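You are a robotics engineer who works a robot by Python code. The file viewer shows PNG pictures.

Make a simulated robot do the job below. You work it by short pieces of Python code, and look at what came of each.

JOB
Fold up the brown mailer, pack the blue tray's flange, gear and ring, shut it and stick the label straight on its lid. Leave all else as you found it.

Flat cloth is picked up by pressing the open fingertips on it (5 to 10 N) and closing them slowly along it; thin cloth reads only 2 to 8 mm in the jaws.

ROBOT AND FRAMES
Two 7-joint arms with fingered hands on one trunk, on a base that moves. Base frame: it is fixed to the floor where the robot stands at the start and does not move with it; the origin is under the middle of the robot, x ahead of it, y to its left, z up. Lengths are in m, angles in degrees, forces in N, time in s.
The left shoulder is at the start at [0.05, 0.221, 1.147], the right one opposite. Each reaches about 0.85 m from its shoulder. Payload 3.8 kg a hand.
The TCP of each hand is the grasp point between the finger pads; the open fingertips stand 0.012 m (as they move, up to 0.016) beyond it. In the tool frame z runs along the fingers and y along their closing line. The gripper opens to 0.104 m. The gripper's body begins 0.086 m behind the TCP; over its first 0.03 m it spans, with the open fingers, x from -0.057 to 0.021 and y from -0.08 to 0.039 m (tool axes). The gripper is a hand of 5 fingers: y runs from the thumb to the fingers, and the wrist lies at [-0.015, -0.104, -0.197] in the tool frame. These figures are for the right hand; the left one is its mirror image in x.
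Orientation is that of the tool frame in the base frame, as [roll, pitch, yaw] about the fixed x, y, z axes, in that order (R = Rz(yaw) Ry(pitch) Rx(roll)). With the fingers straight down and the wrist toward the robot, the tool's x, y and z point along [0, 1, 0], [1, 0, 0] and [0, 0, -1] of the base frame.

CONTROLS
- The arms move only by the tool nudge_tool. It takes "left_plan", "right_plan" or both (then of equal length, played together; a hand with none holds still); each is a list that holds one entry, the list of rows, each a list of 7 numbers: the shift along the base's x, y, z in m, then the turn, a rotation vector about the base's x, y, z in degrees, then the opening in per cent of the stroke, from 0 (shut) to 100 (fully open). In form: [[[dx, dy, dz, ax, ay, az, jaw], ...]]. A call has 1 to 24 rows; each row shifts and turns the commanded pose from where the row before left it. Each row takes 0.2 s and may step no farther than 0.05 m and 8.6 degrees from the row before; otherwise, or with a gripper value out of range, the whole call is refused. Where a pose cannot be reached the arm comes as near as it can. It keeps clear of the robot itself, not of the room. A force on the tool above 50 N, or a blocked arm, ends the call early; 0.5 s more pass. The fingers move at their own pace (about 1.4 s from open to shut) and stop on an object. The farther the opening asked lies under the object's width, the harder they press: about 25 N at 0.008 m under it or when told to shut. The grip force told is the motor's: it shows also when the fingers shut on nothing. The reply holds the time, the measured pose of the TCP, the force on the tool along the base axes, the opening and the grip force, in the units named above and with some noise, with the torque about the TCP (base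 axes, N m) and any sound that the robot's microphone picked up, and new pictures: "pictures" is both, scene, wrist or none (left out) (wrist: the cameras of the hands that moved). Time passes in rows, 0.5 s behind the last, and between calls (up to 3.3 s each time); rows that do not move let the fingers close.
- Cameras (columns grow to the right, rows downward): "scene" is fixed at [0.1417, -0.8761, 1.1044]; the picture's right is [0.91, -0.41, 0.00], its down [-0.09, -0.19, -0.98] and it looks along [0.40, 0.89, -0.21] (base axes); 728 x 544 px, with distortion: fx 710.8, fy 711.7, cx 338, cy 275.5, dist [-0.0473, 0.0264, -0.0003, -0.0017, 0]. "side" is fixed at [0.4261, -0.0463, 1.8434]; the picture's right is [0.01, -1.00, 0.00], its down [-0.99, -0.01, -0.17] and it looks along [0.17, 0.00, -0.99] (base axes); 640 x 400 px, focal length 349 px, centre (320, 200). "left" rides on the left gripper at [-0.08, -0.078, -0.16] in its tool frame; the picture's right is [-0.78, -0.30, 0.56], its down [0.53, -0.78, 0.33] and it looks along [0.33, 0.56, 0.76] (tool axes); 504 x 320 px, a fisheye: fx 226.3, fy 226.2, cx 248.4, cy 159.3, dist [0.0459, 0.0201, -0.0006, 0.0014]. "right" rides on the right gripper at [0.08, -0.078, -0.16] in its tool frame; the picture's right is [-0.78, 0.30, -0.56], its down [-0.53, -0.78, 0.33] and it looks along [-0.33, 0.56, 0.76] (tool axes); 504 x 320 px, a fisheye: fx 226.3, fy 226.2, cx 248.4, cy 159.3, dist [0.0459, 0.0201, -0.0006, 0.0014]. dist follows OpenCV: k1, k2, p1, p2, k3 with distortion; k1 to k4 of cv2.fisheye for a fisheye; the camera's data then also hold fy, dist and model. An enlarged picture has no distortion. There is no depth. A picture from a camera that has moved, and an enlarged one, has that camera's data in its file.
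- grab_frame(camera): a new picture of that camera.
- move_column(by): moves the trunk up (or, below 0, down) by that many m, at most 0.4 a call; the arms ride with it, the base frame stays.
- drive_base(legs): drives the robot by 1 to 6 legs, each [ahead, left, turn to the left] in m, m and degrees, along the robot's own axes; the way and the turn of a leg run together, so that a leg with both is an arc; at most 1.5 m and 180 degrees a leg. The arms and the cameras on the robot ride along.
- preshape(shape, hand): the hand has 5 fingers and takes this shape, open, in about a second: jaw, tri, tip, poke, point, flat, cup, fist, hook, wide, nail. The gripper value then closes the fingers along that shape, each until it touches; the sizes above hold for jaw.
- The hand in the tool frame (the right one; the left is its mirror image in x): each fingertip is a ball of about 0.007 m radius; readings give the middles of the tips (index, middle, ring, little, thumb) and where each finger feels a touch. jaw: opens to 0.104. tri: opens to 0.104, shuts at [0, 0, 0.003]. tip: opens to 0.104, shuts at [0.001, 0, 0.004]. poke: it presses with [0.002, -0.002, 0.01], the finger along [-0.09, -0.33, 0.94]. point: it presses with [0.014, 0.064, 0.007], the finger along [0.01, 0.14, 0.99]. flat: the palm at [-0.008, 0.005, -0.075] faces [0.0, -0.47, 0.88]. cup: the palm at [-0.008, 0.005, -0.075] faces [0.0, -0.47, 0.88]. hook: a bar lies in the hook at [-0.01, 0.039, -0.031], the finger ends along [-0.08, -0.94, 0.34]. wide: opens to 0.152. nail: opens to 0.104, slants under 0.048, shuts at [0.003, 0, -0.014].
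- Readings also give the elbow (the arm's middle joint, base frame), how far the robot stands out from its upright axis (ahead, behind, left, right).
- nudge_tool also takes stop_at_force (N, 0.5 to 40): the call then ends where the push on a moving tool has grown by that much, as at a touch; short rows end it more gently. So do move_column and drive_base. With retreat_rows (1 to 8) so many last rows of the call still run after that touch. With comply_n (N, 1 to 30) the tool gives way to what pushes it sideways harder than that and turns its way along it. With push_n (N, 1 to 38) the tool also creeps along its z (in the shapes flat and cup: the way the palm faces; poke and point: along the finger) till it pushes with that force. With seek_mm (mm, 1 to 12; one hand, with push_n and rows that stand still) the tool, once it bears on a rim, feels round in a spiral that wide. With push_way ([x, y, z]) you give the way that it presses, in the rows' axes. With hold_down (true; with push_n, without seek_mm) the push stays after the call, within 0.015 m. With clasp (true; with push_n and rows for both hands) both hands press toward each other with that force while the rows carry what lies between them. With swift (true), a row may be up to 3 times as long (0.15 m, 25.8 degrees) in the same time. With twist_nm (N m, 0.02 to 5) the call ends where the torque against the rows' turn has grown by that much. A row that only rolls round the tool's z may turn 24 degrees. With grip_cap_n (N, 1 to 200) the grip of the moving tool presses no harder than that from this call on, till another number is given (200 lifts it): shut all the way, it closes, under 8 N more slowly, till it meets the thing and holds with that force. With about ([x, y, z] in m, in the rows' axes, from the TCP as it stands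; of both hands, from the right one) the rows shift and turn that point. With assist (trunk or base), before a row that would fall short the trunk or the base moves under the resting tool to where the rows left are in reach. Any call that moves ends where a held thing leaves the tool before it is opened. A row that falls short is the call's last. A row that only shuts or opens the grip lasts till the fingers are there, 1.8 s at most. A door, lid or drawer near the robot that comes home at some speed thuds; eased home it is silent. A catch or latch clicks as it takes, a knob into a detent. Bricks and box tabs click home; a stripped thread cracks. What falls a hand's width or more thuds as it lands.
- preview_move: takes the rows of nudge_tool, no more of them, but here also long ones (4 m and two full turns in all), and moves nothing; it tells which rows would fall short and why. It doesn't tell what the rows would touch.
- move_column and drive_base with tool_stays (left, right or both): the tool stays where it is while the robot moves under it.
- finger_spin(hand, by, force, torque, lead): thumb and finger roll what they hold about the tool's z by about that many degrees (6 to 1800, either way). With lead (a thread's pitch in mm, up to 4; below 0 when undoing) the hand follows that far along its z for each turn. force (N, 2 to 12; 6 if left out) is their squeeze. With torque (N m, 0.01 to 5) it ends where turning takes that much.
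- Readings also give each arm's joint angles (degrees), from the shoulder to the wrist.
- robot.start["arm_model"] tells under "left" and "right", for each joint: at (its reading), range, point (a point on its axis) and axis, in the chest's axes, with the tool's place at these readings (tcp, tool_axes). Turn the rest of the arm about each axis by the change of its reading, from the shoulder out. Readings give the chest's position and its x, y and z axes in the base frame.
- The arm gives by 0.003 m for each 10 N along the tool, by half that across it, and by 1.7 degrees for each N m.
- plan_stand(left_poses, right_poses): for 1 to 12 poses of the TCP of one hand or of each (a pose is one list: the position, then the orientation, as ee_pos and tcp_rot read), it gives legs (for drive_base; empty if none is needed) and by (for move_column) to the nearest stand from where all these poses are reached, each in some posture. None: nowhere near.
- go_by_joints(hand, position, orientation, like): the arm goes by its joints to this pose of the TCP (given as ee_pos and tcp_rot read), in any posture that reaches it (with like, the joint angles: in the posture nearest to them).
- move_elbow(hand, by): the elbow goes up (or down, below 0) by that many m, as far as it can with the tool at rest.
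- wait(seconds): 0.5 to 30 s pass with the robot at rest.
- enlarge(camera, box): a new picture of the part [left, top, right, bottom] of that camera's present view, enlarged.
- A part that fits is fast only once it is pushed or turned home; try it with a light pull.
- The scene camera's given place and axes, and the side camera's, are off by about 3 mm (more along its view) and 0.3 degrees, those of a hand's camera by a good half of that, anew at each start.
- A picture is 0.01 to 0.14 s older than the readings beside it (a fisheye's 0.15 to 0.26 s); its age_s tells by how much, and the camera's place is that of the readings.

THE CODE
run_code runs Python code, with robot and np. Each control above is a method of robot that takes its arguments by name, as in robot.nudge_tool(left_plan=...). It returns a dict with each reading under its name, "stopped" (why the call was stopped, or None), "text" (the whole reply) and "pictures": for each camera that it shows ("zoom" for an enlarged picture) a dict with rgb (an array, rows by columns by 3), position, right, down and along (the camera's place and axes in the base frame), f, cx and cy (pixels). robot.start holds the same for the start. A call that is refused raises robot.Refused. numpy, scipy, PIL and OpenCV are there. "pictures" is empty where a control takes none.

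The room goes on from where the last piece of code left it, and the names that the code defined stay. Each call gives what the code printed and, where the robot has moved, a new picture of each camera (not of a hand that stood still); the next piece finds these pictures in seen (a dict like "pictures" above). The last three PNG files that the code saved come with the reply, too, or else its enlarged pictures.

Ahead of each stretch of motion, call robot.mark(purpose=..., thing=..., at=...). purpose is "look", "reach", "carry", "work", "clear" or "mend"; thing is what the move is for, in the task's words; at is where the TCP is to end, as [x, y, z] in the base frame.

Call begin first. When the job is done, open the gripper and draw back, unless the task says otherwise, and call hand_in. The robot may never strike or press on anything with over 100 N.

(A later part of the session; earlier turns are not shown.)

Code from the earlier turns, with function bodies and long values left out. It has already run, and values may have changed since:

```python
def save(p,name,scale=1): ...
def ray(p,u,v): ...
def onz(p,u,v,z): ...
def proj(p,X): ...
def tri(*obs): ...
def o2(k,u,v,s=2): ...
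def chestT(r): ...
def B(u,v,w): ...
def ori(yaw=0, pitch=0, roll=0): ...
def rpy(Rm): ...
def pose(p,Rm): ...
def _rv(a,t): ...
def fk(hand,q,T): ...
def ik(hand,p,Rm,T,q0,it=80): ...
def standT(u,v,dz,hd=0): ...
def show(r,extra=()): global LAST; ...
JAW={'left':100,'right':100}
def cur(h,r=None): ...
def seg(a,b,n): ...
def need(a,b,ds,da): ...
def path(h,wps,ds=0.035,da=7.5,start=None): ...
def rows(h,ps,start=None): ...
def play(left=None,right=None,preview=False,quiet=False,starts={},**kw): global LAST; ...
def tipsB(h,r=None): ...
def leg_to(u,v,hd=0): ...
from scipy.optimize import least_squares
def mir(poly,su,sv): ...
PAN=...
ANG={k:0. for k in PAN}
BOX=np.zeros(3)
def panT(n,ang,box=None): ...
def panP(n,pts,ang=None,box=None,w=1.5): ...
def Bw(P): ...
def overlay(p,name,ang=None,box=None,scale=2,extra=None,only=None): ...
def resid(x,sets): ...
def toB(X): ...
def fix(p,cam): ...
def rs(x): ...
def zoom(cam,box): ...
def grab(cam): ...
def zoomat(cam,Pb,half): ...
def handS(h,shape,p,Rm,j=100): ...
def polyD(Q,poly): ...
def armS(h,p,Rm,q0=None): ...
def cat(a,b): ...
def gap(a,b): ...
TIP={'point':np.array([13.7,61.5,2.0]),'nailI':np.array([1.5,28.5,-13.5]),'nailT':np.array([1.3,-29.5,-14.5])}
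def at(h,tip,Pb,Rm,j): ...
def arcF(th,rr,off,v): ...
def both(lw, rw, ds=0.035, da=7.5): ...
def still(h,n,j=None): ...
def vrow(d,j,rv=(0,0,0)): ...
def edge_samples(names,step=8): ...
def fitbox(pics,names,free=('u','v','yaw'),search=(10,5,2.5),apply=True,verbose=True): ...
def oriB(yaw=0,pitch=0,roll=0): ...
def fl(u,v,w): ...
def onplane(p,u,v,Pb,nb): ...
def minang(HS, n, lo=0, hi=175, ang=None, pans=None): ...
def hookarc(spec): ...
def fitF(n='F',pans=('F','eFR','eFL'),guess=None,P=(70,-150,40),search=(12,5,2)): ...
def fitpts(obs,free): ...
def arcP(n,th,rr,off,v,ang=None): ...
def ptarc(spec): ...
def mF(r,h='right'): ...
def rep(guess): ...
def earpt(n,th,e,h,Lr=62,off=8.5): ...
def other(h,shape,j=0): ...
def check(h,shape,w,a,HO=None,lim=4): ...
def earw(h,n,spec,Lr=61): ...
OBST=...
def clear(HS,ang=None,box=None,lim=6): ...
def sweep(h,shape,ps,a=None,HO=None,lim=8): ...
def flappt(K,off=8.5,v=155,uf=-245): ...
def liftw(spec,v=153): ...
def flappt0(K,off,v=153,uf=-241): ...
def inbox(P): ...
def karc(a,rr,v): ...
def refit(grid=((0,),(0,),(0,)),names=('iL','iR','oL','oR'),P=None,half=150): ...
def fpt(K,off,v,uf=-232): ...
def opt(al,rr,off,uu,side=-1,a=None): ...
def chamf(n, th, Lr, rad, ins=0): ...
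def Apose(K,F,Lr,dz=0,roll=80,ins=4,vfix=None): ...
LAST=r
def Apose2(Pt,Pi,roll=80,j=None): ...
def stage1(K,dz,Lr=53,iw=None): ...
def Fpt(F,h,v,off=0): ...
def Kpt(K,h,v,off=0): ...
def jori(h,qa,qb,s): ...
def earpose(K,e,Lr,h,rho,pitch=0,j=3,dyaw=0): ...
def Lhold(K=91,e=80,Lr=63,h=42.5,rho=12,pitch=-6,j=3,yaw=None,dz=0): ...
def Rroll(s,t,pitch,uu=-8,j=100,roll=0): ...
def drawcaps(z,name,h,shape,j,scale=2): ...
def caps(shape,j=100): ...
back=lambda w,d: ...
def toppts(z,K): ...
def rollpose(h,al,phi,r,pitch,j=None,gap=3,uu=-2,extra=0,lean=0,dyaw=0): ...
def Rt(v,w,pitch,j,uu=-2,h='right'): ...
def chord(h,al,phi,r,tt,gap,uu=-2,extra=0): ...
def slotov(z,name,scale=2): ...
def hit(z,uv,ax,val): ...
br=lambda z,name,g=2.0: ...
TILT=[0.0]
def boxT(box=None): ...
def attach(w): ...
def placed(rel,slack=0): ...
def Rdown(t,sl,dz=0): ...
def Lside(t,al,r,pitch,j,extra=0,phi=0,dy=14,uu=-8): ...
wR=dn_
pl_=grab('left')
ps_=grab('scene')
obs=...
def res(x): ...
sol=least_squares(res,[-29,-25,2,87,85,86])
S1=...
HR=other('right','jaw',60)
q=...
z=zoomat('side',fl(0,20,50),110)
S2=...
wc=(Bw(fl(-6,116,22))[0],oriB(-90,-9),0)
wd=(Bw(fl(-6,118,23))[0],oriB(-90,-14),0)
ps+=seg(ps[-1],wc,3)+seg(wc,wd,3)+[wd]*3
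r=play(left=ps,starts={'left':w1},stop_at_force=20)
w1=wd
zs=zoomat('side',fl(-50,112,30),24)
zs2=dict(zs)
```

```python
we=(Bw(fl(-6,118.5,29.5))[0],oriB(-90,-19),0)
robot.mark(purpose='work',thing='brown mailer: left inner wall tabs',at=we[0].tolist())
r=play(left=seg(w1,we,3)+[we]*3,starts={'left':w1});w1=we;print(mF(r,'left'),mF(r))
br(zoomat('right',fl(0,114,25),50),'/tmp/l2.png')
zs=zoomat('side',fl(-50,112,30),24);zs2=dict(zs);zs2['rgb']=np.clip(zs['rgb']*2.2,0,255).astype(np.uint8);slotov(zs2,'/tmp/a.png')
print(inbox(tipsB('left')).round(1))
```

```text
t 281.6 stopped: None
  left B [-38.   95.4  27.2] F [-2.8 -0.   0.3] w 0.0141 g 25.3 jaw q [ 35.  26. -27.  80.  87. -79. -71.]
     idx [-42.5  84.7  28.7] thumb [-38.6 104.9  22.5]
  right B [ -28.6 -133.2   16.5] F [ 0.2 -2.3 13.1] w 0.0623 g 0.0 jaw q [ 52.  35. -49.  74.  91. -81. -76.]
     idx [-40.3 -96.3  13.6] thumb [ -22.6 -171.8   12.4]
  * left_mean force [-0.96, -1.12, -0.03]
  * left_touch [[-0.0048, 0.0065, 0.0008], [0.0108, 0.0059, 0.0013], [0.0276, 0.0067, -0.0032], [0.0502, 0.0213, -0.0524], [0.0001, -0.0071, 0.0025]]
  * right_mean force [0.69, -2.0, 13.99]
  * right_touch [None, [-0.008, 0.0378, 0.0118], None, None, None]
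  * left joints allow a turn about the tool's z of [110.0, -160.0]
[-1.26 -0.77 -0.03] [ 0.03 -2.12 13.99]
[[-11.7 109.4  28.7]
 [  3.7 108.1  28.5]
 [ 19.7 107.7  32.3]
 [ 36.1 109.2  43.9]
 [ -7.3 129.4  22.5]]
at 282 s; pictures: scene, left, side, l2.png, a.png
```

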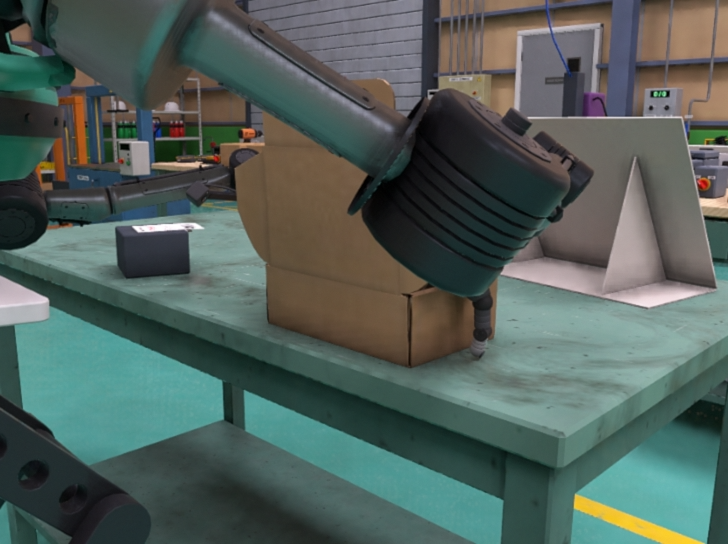

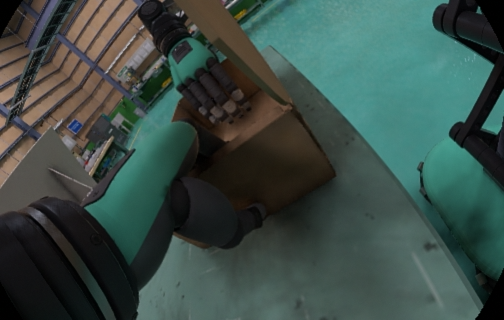

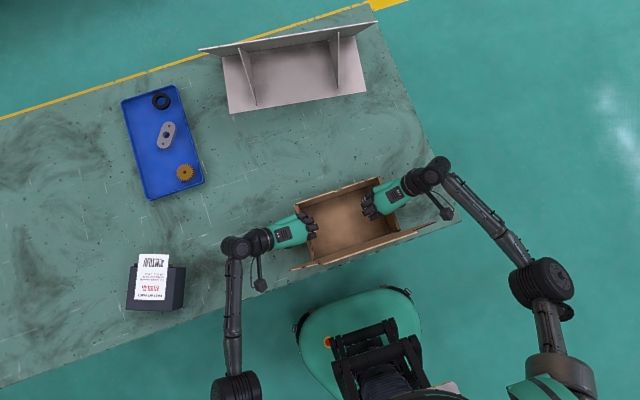

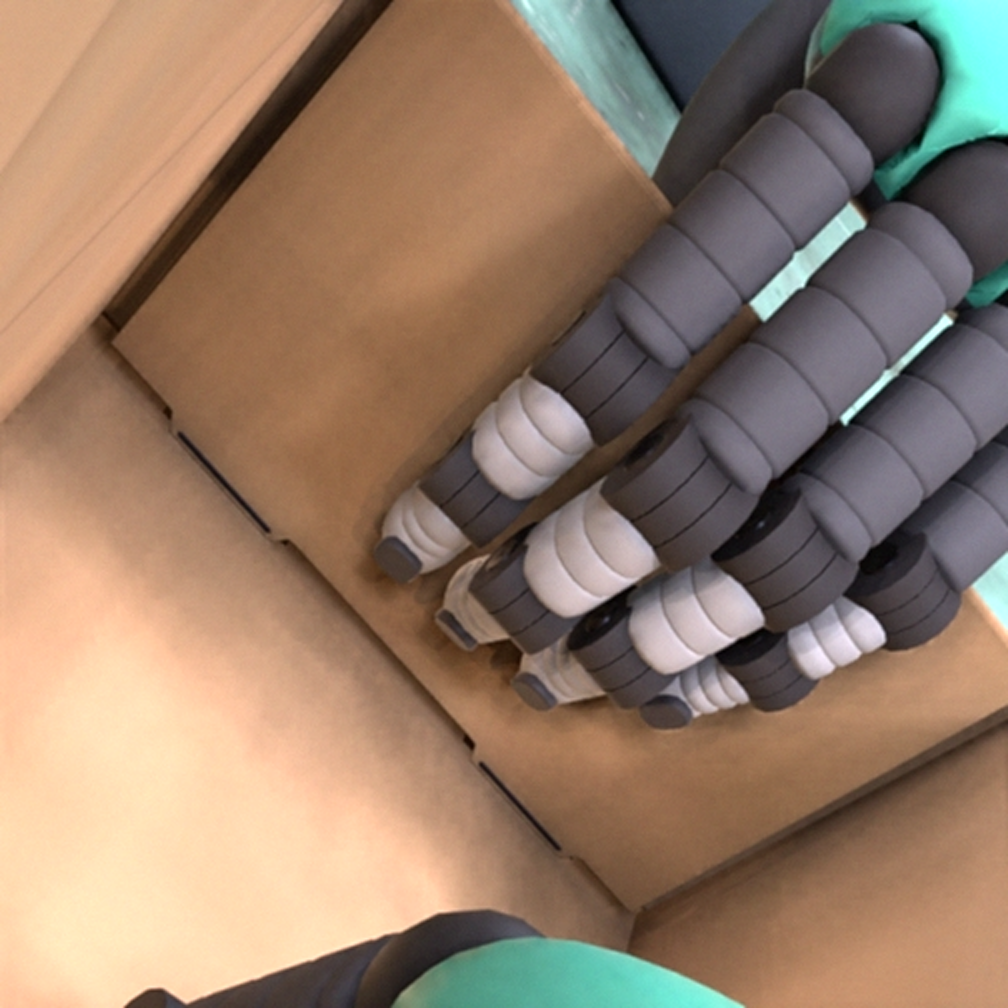

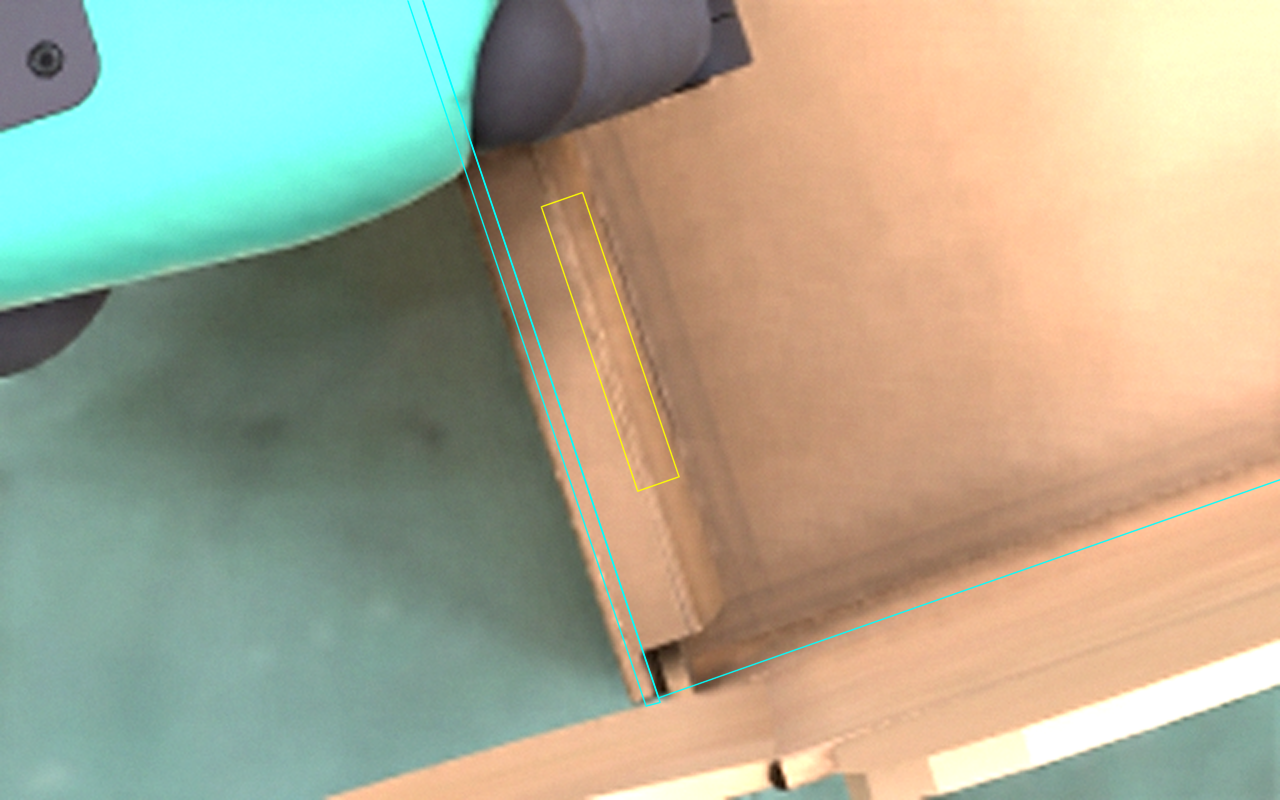

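```python
import inspect
print(w1, wR, JAW, BOX, TILT, ANG)
print(cur('left'),cur('right'))
```

```text
(array([ 0.495 , -0.0091,  0.8775]), array([[ 0.941 ,  0.32  ,  0.1102],
       [ 0.3384, -0.8897, -0.3064],
       [ 0.    ,  0.3256, -0.9455]]), 0) (array([ 0.5741, -0.2232,  0.8575]), array([[-0.8858, -0.464 ,  0.    ],
       [-0.464 ,  0.8858,  0.    ],
       [ 0.    ,  0.    , -1.    ]]), 60) {'left': 0.0, 'right': 60.0} [-27.6745 -24.2836   1.6352] [0] {'floor': 0.0, 'F': np.float64(88.85932237290135), 'K': np.float64(86.73954367731614), 'lid': np.float64(1.0248442796399473), 'tuck': np.float64(-0.5692963391187753), 'eFL': 90, 'eKL': 90, 'oL': 90, 'sL': 47, 'iL': 47, 'fL': np.float64(6.426814090609303), 'eFR': 90, 'eKR': 90, 'oR': 90, 'sR': 87, 'iR': 93, 'fR': np.float64(0.14884237335428632)}
(array([ 0.4937, -0.0081,  0.8752]), array([[ 0.9444,  0.3119,  0.1043],
       [ 0.3289, -0.8973, -0.2944],
       [ 0.0017,  0.3123, -0.95  ]])) (array([ 0.5738, -0.2224,  0.8645]), array([[-0.8854, -0.4648, -0.0043],
       [-0.4648,  0.8852,  0.0194],
       [-0.0052,  0.0192, -0.9998]]))
at 282 s; pictures: none, as the robot has not moved
```

```python
we=(Bw(fl(-6,118,25)),oriB(-90,-3),0)
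robot.mark(purpose="work",thing="left wall of the brown mailer",at=[float(x) for x in we[0]])
ps=seg(w1,we,4)+[we]*3
r=play(left=ps,starts={'left':w1})
print(r.get('heard'))
```

```text
Traceback (most recent call last):
  File "code135", line 2, in <module>
    robot.mark(purpose="work",thing="left wall of the brown mailer",at=[float(x) for x in we[0]])
                                                                        ~~~~~^^^
TypeError: only length-1 arrays can be converted to Python scalars
at 282 s; pictures: none, as the robot has not moved
```

```python
print(we, fl(-6,118,25), Bw(fl(-6,118.5,29.5)), w1[0])
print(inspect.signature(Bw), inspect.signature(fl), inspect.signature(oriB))
```

```text
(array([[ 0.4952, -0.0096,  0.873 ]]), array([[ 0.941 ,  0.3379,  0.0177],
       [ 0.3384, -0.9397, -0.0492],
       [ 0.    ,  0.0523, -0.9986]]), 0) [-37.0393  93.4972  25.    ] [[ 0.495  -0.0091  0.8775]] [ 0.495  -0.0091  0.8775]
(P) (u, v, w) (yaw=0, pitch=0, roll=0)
at 282 s; pictures: none, as the robot has not moved
```

```python
def BW(P): return np.asarray(Bw(P)).reshape(3)
we=(BW(fl(-6,118,25)),oriB(-90,-3),0)
robot.mark(purpose="work",thing="left wall of the brown mailer",at=[float(x) for x in we[0]])
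ps=seg(w1,we,4)+[we]*3
r=play(left=ps,starts={'left':w1})
print(r.get('heard'))
```

```text
t 283.1 stopped: None
  left B [-37.1  94.5  26.8] F [-1.4  3.2 -0.3] w 0.009 g 25.1 jaw q [ 41.  27. -35.  84.  75. -81. -60.]
     idx [-41.7  86.1  25.2] thumb [-37.7 104.   23.7]
  right B [ -28.7 -133.4   16.2] F [ 0.5 -1.9 14.3] w 0.0624 g 0.0 jaw q [ 52.  35. -49.  74.  91. -81. -76.]
     idx [-40.3 -96.4  13.3] thumb [ -22.8 -172.    12.1]
  * left_mean force [-1.67, 2.44, 1.12]
  * left_touch [[-0.0048, 0.0043, 0.0025], [0.0112, 0.0036, 0.001], [0.0277, 0.0052, -0.0018], None, [-0.0003, -0.0048, 0.0025]]
  * right_mean force [1.4, -2.49, 13.52]
  * right_touch [[0.0098, 0.0404, 0.0118], [-0.0086, 0.0383, 0.0121], None, None, None]
  * left joints allow a turn about the tool's z of [120.0, -160.0]
None
at 283 s; pictures: scene, left, side
```

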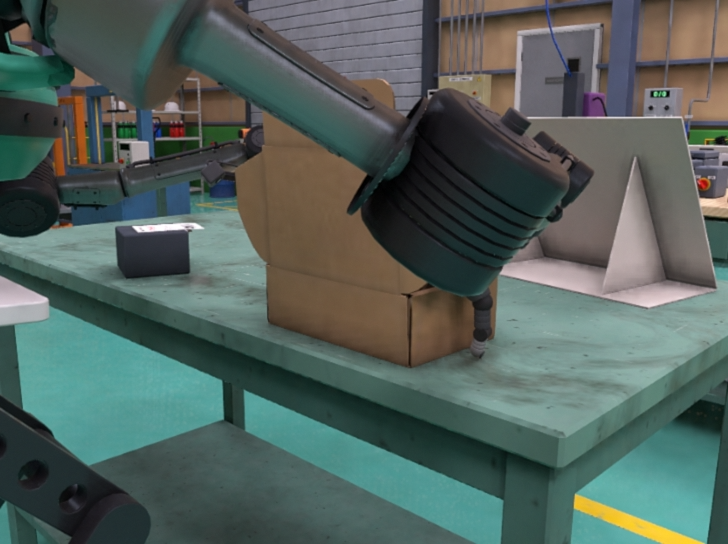

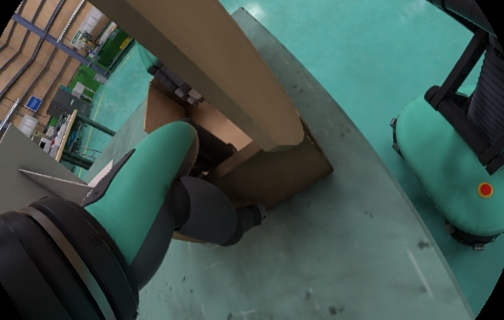

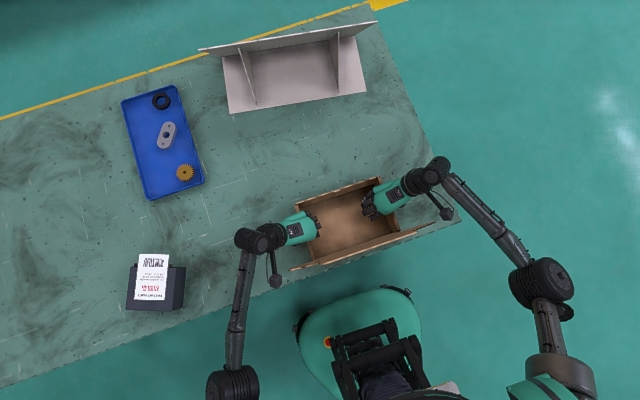

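```python
robot.mark(purpose="work",thing="left wall of the brown mailer",at=[float(x) for x in BW(fl(-6,118,22))])
r=robot.nudge_tool(**still('left',7,0),push_n=26,push_way=[0,0,-1])
show(r); print(r.get('heard')); print(r['text'][:600])
```

```text
t 285.0 stopped: None
  left B [-36.2  95.5  23.3] F [-2.   8.4 25.6] w 0.0102 g 24.8 jaw q [ 40.  27. -35.  83.  75. -80. -60.]
     idx [-44.9  86.   21.5] thumb [-37.7 104.5  21.6]
  right B [ -29.3 -133.3   16.8] F [ 3.  -3.2 12.9] w 0.062 g 0.1 jaw q [ 52.  35. -49.  74.  91. -81. -76.]
     idx [-40.7 -96.3  13.8] thumb [ -23.6 -171.9   12.9]
  * left_mean force [-4.14, 4.94, 19.7]
  * left_touch [[-0.0075, 0.0045, 0.0017], [0.0098, 0.0057, 0.0015], [0.0266, 0.0048, -0.0018], [0.0425, 0.0067, -0.0133], [-0.0014, -0.0049, 0.0028]]
  * right_mean force [3.11, -1.78, 12.82]
  * right_touch [None, [-0.008, 0.0376, 0.0119], None, None, None]
  * left joints allow a turn about the tool's z of [120.0, -170.0]
  * heard click, click
click, click
time: 285.0
left_ee_pos: [0.4953, -0.0074, 0.8713]
left_tcp_rot: [176.7, -0.9, 20.0]
left_contact_force: [-4.5, 7.4, 25.6]
left_mean force: [-4.14, 4.94, 19.7]
left_wrist_torque: [0.1, 0.01, 0.0]
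left_grip_width: 0.0102
left_grasp_force: 24.8
left_shape: jaw
left_fingertips: [[-0.009, 0.0091, 0.0022], [0.0107, 0.0099, 0.0026], [0.0269, 0.0114, -0.001], [0.0423, 0.0117, -0.0134], [-0.0012, -0.0091, 0.0012]]
left_touch: [[-0.0075, 0.0045, 0.0017], [0.0098, 0.0057, 0.0015], [0.0266, 0.0048, -0.0018], [0.0425, 0.0067, -0.0133], [-0.0014, -0.0049, 0.0028]]
left_joint angles: [40.5, 26.7, -34.9, 83.
at 285 s; pictures: scene, left, side
```

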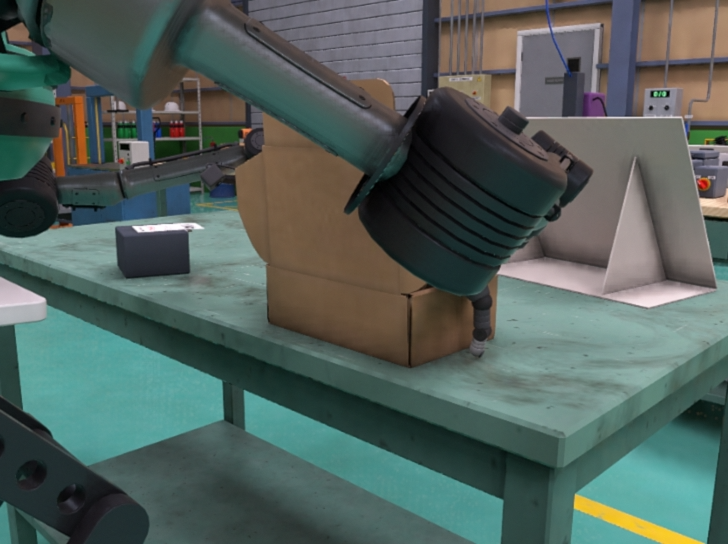

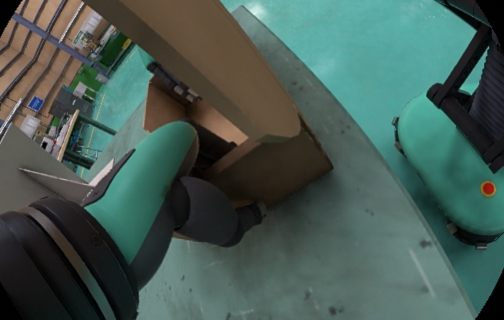

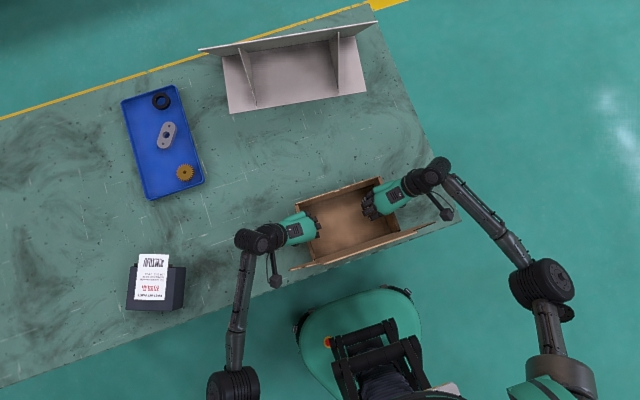

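```python
ANG['sL']=88;ANG['iL']=92
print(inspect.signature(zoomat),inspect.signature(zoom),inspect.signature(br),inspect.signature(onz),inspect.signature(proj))
z1=zoom('side',[110,75,215,210]); 
print(z1['rgb'].shape,z1['f'])
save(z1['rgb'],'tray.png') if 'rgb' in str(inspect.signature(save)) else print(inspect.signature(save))
for k,v in PAN.items(): print(k,v)
```

```text
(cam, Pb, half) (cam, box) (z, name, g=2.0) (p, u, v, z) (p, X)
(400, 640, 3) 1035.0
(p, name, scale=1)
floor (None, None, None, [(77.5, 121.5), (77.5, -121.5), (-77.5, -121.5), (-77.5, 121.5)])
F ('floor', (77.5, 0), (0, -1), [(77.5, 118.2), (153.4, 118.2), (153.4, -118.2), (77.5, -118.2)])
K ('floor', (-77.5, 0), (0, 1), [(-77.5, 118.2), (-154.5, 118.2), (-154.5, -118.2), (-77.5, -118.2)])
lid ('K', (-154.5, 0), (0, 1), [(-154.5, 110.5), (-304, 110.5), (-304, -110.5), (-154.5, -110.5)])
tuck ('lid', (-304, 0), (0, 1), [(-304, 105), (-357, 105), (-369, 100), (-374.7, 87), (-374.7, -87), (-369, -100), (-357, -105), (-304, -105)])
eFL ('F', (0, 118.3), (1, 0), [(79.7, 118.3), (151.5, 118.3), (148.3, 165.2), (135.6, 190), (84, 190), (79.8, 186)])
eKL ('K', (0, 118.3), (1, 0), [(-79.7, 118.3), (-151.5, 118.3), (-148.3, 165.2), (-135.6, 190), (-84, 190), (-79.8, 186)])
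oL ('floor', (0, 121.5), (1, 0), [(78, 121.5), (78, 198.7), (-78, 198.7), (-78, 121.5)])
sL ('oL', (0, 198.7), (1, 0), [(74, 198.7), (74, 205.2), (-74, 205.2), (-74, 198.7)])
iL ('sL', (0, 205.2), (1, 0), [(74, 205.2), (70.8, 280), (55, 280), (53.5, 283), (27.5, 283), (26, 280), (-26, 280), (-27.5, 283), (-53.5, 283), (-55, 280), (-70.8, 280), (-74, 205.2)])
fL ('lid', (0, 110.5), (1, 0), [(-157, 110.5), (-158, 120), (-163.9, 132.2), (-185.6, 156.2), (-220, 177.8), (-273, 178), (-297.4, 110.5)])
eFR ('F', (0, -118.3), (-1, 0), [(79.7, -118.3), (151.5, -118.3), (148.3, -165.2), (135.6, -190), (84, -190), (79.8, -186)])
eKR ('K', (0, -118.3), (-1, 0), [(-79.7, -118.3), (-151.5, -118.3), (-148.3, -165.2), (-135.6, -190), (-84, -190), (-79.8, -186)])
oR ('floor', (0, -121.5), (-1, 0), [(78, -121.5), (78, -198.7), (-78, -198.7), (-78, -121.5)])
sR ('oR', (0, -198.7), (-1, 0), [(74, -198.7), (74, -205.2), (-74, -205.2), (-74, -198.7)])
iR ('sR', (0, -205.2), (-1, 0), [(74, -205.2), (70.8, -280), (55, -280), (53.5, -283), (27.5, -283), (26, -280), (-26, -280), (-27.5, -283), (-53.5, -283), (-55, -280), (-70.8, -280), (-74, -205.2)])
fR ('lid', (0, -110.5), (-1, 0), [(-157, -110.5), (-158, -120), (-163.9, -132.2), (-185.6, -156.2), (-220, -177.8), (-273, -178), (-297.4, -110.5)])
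at 285 s; pictures: 594_zoom.png
```

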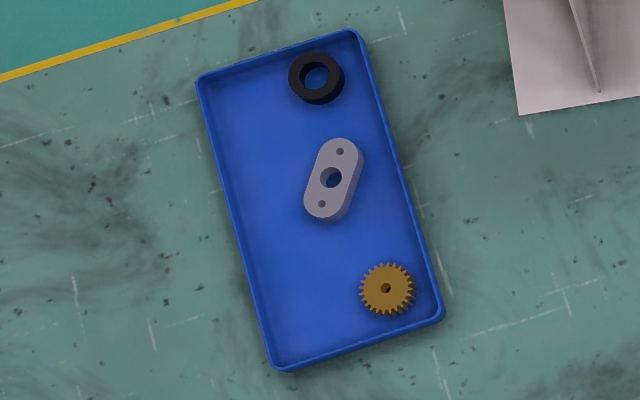

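```python
zg=zoom('side',[168,158,204,186]); zf=zoom('side',[145,117,190,154]); zr=zoom('side',[144,88,180,116])
for z in (zg,zf,zr): print(z['f'],z['rgb'].shape)
```

```text
4990.1 (400, 640, 3)
3776.3 (400, 640, 3)
4990.1 (400, 640, 3)
at 285 s; pictures: 595_zoom.png, 596_zoom.png, 597_zoom.png
```

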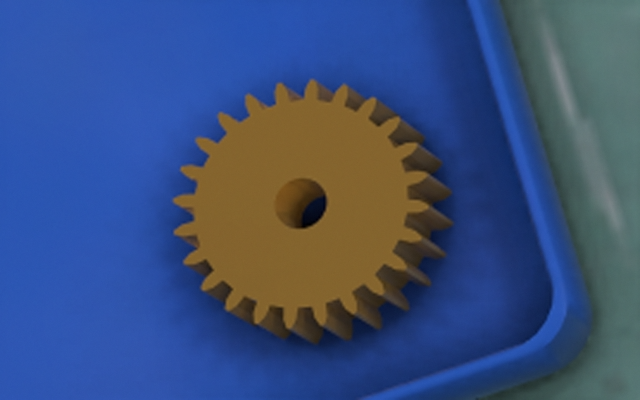

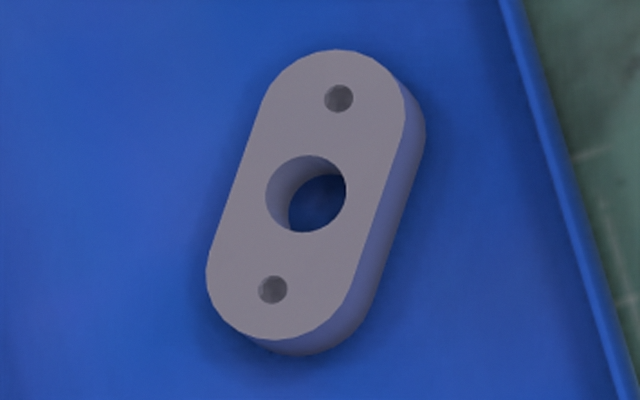

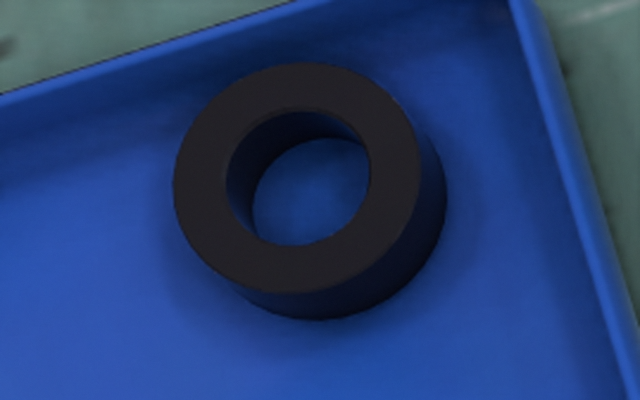

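```python
def onw(z,uv,w):
    o=np.array(z['position']); d=np.array(z['along'])+np.array(z['right'])*(uv[0]-z['cx'])/z['f']+np.array(z['down'])*(uv[1]-z['cy'])/z['f']
    zt=BW([0,0,w])[2]; X=o+d*(zt-o[2])/d[2]; return np.asarray(toB(X)).reshape(3)
def part(z,top,bot,wb=3):
    pb=onw(z,bot,wb)
    best=min((np.linalg.norm(onw(z,top,w)[:2]-pb[:2]),w) for w in np.arange(5,50,0.25))
    return pb,best,onw(z,top,best[1])
for n,z,t,b in (('gear',zg,(301,203),(327,219)),('flange',zf,(306,194),(328,211)),('ring',zr,(297,177),(324,204))):
    pb,best,pt=part(z,t,b); print(n,pb.round(1),best,pt.round(1))
print('gear d',np.linalg.norm(onw(zg,(173,201),18)-onw(zg,(429,205),18)))
print('ring d',np.linalg.norm(onw(zr,(173,180),21)-onw(zr,(421,175),21)),np.linalg.norm(onw(zr,(225,180),21)-onw(zr,(371,175),21)))
a=onw(zf,(339,98),18);b=onw(zf,(272,290),18);print('flange holes',a,b,np.degrees(np.arctan2(*(a-b)[1::-1])))
print('flange len',np.linalg.norm(onw(zf,(356,52),18)-onw(zf,(256,337),18)),'wid',np.linalg.norm(onw(zf,(240,169),18)-onw(zf,(373,217),18)))
for uv in [(196,77),(358,28),(446,316),(275,374)]: print(onw(z1,uv,20).round(0))
for nm,z,uvs in (('rim near gear',zg,[(470,0),(550,290),(370,398),(530,343)]),('rim near ring',zr,[(510,5),(620,395),(10,105),(320,3)])):
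    print(nm,[onw(z,uv,20).round(1).tolist() for uv in uvs])
```

```text
gear [243.9 374.2   3. ] (np.float64(0.13713683529446422), np.float64(16.75)) [243.8 374.3  16.8]
flange [369.7 399.1   3. ] (np.float64(0.18402266938764344), np.float64(16.75)) [369.6 399.2  16.8]
ring [481.  391.3   3. ] (np.float64(0.024429045385537782), np.float64(15.75)) [481.  391.3  15.8]
gear d 51.62978531526346
ring d 51.56889116325454 30.337307523517804
flange holes [393.0215 383.943   18.    ] [345.2062 413.7868  18.    ] -31.970280143386155
flange len 83.70215084726635 wid 39.5120951441885
[512. 503.  20.]
[515. 336.  20.]
[198. 324.  20.]
[192. 494.  20.]
rim near gear [[273.5, 330.6, 20.0], [210.2, 329.9, 20.0], [199.5, 369.7, 20.0], [200.8, 336.4, 20.0]]
rim near ring [[502.6, 338.6, 20.0], [411.4, 337.1, 20.0], [512.1, 443.5, 20.0], [515.0, 376.5, 20.0]]
at 285 s; pictures: none, as the robot has not moved
```

```python
from scipy.spatial.transform import Rotation as Rot
def pose6(Pb,Rm): return [float(x) for x in BW(Pb)]+[float(x) for x in Rot.from_matrix(Rm).as_euler('xyz',degrees=True)]
GEAR=np.array([243.8,374.3]);FLG=np.array([369.6,399.2]);RING=np.array([481,391.3])
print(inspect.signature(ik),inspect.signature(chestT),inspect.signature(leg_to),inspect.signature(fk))
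print({k:v for k,v in LAST.items() if k not in('pictures','text') and ('chest' in k or 'base' in k or 'stand' in k or 'column' in k or 'trunk' in k)})
for nm,ps in (('gear',[pose6([*GEAR,15],oriB(-45,0))]),('flange-32',[pose6([*FLG,15],oriB(-32,0))]),('flange58',[pose6([*FLG,15],oriB(58,0))]),
  ('ring wall0',[pose6([460,391,15],oriB(0,0))]),('ring wall-20',[pose6([460,391,15],oriB(0,-20))]),('ring -90',[pose6([*RING,15],oriB(-90,0))]),('ring 90',[pose6([*RING,15],oriB(90,0))]),('ring -90 r',[pose6([*RING,15],oriB(-90,0,25))])):
    try:
        q=robot.plan_stand(left_poses=ps); print(nm,q['text'][:300].replace('\n',' | '))
    except Exception as e: print(nm,e)
print(oriB(0,-20),oriB(-90,0,25))
```

```text
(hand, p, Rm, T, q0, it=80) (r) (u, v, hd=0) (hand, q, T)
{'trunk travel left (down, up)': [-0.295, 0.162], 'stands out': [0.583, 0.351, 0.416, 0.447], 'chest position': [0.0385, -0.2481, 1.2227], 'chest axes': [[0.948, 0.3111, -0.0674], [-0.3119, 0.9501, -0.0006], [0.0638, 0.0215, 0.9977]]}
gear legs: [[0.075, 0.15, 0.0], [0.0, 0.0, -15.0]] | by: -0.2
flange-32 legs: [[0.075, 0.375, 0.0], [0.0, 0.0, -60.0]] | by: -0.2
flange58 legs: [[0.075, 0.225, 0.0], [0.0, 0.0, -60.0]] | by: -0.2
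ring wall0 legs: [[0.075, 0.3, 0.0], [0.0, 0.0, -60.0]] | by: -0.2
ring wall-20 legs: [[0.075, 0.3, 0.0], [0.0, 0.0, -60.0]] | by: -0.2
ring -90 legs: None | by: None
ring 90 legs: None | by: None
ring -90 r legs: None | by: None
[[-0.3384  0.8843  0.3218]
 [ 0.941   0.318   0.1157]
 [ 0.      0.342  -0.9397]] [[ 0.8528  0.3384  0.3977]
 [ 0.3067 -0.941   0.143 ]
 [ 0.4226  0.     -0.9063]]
at 285 s; pictures: scene, side
```

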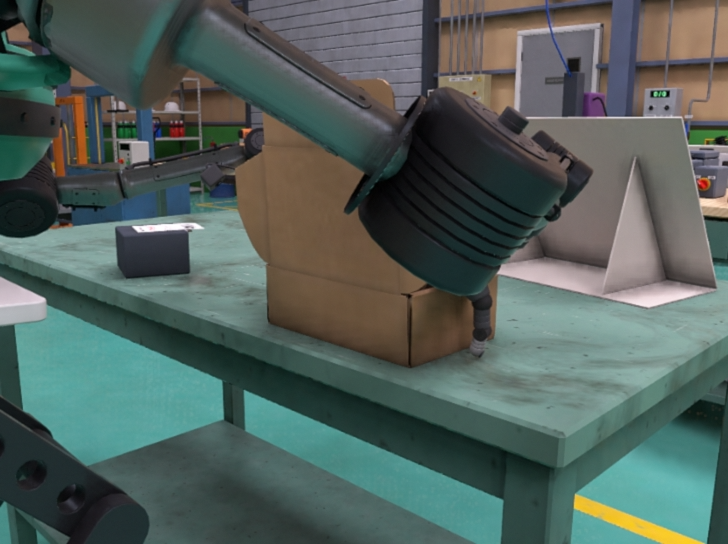

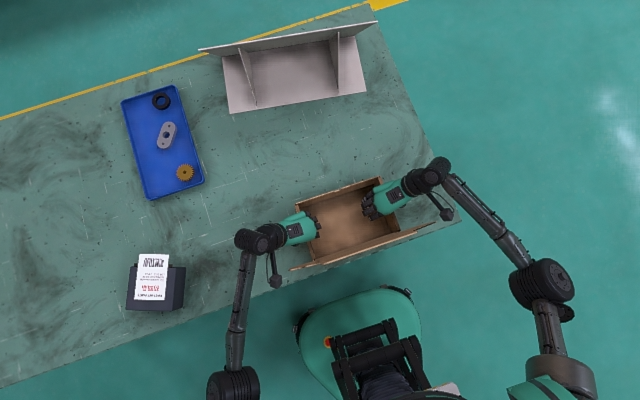

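```python
zb=zoom('side',[270,265,470,400])
ps=grab('scene')
print(type(ps), ps.keys() if isinstance(ps,dict) else None)
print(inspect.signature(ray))
print([k for k in LAST.keys()])
print(OBST if 'OBST' in globals() else None)
```

```text
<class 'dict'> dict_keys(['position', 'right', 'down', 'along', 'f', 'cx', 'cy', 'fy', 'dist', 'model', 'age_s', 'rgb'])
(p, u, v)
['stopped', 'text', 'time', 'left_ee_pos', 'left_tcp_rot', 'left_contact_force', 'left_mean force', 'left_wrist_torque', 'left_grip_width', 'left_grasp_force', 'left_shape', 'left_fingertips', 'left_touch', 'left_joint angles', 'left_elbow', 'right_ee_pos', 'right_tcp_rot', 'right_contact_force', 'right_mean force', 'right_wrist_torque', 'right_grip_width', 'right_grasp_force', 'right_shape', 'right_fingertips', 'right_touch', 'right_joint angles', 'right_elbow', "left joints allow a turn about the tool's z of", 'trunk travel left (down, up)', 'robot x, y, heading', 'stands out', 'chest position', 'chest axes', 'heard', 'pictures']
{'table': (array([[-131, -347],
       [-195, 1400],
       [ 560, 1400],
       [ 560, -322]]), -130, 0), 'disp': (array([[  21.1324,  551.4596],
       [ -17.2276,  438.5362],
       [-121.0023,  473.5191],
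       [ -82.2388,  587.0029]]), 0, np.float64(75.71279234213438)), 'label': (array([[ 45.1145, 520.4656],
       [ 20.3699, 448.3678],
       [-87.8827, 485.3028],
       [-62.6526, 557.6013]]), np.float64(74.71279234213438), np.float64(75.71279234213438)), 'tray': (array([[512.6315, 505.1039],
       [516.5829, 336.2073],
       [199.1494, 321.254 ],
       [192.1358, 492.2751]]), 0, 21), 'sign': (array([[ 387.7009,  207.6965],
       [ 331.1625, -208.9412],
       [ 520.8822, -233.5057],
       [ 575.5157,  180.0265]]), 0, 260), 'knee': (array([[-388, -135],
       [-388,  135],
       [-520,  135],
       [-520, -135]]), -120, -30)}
at 285 s; pictures: 607_zoom.png
```

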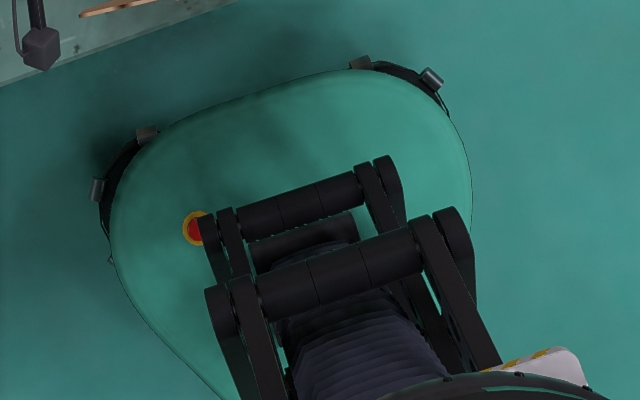

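```python
for zz in (0.2,0.3):
    w=(zz-0.848)*1000
    print(zz,[onw(zb,uv,w)[:2].round(0).tolist() for uv in [(90,190),(145,127),(260,88),(362,56),(440,72),(470,200),(110,260),(200,380)]])
def rayB(p,u,v):
    q=ray(p,u,v)
    if isinstance(q,tuple): o,d=q
    else: o,d=np.array(p['position']),q
    oB=np.asarray(toB(np.array(o))).reshape(3); dB=np.asarray(toB(np.array(o)+np.array(d))).reshape(3)-oB
    return oB,dB/np.linalg.norm(dB)
for uv in [(225,422),(95,465),(500,520),(243,425),(540,470),(505,500),(575,500)]:
    o,d=rayB(ps,*uv); print(uv,[ (o+d*((w-o[2])/d[2])).round(0)[:2].tolist() for w in (-450,-550,-650,-750)])
print(o, LAST['robot x, y, heading'])
```

```text
0.2 [[-366.0, 287.0], [-303.0, 181.0], [-301.0, -5.0], [-303.0, -171.0], [-362.0, -278.0], [-552.0, -257.0], [-471.0, 288.0], [-670.0, 210.0]]
0.3 [[-351.0, 275.0], [-292.0, 174.0], [-290.0, -0.0], [-291.0, -156.0], [-346.0, -256.0], [-526.0, -237.0], [-449.0, 275.0], [-636.0, 202.0]]
(225, 422) [[238.0, 744.0], [363.0, 938.0], [487.0, 1132.0], [612.0, 1326.0]]
(95, 465) [[-92.0, 742.0], [-14.0, 936.0], [64.0, 1129.0], [142.0, 1323.0]]
(500, 520) [[361.0, 35.0], [503.0, 128.0], [645.0, 222.0], [787.0, 315.0]]
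(243, 425) [[260.0, 700.0], [388.0, 888.0], [516.0, 1075.0], [643.0, 1263.0]]
(540, 470) [[582.0, 90.0], [756.0, 191.0], [929.0, 293.0], [1103.0, 394.0]]
(505, 500) [[427.0, 70.0], [579.0, 168.0], [730.0, 267.0], [881.0, 365.0]]
(575, 500) [[525.0, -23.0], [690.0, 62.0], [856.0, 147.0], [1021.0, 233.0]]
[-642.25   -624.8999  256.1214] [0.0494, -0.2445, 18.3]
at 285 s; pictures: none, as the robot has not moved
```

```python
print(robot.start['chest position'],robot.start['chest axes'],robot.start.get('trunk travel left (down, up)'))
print(chestT(LAST))
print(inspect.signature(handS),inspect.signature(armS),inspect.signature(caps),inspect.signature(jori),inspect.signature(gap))
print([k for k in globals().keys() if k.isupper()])
for j in (100,85,70,60,50,30,10,0):
    p=at('left',0,[0,0,0],oriB(0,0),j); print(j,np.round(p[0] if isinstance(p,tuple) else p,4))
am=robot.start['arm_model']['left']; print(am)
```

```text
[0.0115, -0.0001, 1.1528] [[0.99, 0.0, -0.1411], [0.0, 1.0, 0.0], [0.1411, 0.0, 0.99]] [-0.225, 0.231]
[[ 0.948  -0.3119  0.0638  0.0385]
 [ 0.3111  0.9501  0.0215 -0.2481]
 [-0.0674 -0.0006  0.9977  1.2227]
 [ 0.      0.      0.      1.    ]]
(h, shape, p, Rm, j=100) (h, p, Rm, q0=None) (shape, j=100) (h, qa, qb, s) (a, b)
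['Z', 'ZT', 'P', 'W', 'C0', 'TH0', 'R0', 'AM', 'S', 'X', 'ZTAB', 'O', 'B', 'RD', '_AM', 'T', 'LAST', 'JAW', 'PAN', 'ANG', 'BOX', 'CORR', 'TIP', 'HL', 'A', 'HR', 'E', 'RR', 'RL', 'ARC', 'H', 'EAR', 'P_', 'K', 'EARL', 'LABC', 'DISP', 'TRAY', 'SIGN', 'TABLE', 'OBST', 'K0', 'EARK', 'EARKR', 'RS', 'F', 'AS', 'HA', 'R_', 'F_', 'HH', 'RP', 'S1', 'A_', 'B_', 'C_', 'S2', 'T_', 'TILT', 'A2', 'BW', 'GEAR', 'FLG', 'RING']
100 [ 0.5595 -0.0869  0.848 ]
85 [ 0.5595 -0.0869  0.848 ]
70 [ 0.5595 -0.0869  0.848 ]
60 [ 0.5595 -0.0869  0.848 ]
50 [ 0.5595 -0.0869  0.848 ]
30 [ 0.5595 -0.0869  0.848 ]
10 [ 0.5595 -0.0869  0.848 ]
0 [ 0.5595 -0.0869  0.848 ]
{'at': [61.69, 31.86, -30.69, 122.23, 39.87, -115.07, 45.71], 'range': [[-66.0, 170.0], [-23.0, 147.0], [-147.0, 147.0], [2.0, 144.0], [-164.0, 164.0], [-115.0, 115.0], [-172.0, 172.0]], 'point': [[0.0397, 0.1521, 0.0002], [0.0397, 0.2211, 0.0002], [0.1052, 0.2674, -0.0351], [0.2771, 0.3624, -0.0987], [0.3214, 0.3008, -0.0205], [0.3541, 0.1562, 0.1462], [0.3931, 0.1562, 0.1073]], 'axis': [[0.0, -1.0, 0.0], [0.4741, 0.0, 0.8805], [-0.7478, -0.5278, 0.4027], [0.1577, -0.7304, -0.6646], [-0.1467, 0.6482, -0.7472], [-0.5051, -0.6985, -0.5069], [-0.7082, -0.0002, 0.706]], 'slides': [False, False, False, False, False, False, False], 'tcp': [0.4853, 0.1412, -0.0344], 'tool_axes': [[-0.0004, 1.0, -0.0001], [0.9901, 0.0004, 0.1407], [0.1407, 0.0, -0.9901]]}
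at 285 s; pictures: none, as the robot has not moved
```

```python
print(TIP if not isinstance(TIP,dict) else {k:(np.round(v,4).tolist() if isinstance(v,np.ndarray) else v) for k,v in TIP.items()})
def synT(u,v,hd,t):
    pit=np.radians(8.1-60*t); x=0.0115-0.32*t
    Rz=Rot.from_euler('z',18.14+hd,degrees=True).as_matrix()
    T=np.eye(4); T[:3,:3]=Rz@Rot.from_euler('y',pit).as_matrix()
    b=BW([u,v,0]); b[2]=1.1528+t; T[:3,3]=b+Rz@np.array([x,0,0]); return T
print(synT(-530,5,0.16,0.07).round(3))
qL=np.array(LAST['left_joint angles'])
o=ik('left',BW([*FLG,19]),oriB(-32,0),synT(-460,320,-60,-0.06),qL); print(o)
print(fk('left',qL,chestT(LAST)))
```

```text
{'point': [13.7, 61.5, 2.0], 'nailI': [1.5, 28.5, -13.5], 'nailT': [1.3, -29.5, -14.5], 'hookI': [7.5, 33.6, -15.8], 'hookM': [-9.3, 38.7, -8.3]}
[[ 0.947 -0.314  0.065  0.044]
 [ 0.313  0.949  0.021 -0.251]
 [-0.068  0.     0.998  1.223]
 [ 0.     0.     0.     1.   ]]
(array([-23.7132,  63.6074,  62.2291,  74.5183,  68.7814, -68.9771, -10.5821]), np.float64(2.3460460452667376e-06), np.float64(0.0007825991568857566), array([[0.176 , 0.1408, 1.0849],
       [0.2221, 0.1922, 1.0849],
       [0.2577, 0.2657, 1.0532],
       [0.3669, 0.4292, 0.9904],
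       [0.4725, 0.4518, 1.0049],
       [0.6874, 0.4444, 1.0643],
       [0.7198, 0.4373, 1.0203]]))
(array([ 0.4946, -0.0072,  0.8708]), array([[ 0.9396,  0.3407,  0.0337],
       [ 0.3421, -0.9383, -0.0514],
       [ 0.0141,  0.0598, -0.9981]]), array([[ 0.0287, -0.0912,  1.2201],
       [ 0.0072, -0.0257,  1.2201],
       [ 0.0393,  0.0263,  1.1573],
       [ 0.1418,  0.1405,  1.0192],
       [ 0.2507,  0.1419,  1.0177],
       [ 0.4665,  0.1061,  1.0616],
       [ 0.4792,  0.0727,  1.0197]]), array([[ 0.3119, -0.9501,  0.0006],
       [ 0.7622,  0.2505,  0.5969],
       [-0.3666, -0.5928,  0.7171],
       [ 0.0015, -0.771 , -0.6367],
       [-0.9672,  0.1606, -0.1967],
       [-0.2451, -0.7935,  0.5569],
       [-0.2319,  0.6057,  0.7611]]))
at 285 s; pictures: none, as the robot has not moved
```

```python
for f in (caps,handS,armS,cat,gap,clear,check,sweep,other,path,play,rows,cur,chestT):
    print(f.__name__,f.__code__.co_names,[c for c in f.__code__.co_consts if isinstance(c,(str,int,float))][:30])
for sh,j in (('jaw',100),('jaw',60),('tip',30),('tip',0)):
    try:
        print(sh,j); 
        for c in caps(sh,j): print('   ',c)
    except Exception as e: print(e)
```

```text
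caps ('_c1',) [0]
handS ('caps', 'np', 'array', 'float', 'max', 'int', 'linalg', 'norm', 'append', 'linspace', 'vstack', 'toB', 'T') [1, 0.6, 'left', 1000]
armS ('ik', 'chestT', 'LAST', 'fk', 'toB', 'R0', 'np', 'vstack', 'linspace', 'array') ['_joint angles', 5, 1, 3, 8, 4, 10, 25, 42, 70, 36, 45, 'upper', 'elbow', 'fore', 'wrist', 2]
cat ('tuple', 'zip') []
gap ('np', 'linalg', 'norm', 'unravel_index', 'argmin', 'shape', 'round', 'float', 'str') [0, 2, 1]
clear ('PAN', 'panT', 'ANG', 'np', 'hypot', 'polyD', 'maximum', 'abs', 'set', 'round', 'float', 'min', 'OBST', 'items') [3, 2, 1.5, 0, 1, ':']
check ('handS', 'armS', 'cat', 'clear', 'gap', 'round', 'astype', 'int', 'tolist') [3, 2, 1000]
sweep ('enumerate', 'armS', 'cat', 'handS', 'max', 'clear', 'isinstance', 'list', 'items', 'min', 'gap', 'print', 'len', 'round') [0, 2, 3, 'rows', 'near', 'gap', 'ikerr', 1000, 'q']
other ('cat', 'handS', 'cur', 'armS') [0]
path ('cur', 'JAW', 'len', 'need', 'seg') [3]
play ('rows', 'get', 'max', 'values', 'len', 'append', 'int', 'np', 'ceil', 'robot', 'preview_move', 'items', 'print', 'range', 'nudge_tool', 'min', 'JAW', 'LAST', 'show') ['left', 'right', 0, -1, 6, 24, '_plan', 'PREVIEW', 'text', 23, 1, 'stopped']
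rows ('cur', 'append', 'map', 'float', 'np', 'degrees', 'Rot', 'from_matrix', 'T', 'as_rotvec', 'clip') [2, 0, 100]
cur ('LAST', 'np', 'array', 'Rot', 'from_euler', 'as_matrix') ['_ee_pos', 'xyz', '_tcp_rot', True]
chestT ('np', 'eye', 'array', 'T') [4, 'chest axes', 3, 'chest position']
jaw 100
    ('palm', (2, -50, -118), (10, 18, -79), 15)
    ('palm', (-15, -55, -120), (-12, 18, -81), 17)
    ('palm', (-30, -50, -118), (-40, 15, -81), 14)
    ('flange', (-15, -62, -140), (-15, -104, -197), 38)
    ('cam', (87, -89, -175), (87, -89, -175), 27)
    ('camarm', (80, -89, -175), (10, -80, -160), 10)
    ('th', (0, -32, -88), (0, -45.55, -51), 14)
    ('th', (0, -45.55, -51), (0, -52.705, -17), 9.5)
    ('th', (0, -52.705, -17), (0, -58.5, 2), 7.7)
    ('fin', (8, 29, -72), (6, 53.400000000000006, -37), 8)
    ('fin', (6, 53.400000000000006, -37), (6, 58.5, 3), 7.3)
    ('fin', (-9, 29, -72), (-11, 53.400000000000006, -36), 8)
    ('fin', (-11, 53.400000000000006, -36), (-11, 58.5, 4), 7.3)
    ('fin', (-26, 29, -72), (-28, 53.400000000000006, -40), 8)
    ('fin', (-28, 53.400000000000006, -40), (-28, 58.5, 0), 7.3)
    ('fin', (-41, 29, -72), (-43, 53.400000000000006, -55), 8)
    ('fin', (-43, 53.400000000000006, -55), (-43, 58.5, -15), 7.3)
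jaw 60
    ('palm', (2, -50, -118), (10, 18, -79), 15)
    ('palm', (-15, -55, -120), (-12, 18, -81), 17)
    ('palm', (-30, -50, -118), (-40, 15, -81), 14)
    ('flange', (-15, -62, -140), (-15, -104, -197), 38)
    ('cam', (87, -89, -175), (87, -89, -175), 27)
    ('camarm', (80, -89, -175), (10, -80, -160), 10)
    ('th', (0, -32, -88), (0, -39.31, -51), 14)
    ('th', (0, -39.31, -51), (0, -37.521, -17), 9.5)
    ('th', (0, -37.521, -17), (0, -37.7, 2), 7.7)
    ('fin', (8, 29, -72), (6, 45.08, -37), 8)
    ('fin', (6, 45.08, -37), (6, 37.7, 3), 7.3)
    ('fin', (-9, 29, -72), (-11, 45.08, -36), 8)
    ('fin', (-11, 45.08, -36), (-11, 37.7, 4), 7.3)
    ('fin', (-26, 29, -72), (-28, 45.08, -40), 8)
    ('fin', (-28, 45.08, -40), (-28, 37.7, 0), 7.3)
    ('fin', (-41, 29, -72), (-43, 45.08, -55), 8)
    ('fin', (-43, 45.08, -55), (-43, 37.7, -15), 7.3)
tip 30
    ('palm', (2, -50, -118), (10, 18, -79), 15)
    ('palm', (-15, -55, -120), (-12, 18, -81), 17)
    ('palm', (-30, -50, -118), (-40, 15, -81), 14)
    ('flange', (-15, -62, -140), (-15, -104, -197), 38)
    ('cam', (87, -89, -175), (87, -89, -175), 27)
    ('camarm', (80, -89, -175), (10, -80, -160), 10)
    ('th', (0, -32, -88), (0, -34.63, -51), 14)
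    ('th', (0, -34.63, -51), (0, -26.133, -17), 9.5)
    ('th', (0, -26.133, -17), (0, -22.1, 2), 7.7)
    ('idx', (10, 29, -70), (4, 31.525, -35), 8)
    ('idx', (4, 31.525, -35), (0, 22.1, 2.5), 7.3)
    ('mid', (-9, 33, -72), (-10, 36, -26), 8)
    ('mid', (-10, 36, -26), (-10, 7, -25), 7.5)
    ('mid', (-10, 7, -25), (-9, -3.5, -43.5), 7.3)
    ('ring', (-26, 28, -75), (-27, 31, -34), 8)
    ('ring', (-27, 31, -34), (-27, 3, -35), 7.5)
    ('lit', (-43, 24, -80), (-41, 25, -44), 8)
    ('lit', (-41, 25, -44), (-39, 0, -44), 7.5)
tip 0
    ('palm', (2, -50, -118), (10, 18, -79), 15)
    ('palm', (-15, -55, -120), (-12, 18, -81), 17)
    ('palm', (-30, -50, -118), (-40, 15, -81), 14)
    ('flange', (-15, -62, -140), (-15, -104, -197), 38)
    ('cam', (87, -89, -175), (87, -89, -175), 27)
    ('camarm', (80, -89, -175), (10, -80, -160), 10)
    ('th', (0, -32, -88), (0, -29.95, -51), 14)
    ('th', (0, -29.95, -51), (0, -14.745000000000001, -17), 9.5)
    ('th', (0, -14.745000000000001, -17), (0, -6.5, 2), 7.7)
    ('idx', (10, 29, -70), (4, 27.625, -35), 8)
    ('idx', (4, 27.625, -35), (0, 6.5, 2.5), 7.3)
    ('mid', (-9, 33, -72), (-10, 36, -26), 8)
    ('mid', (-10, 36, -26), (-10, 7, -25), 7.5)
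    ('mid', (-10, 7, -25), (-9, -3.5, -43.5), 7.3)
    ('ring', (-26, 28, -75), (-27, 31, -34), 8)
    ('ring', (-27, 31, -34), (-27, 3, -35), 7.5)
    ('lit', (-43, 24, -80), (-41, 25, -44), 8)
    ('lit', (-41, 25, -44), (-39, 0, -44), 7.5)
at 285 s; pictures: none, as the robot has not moved
```

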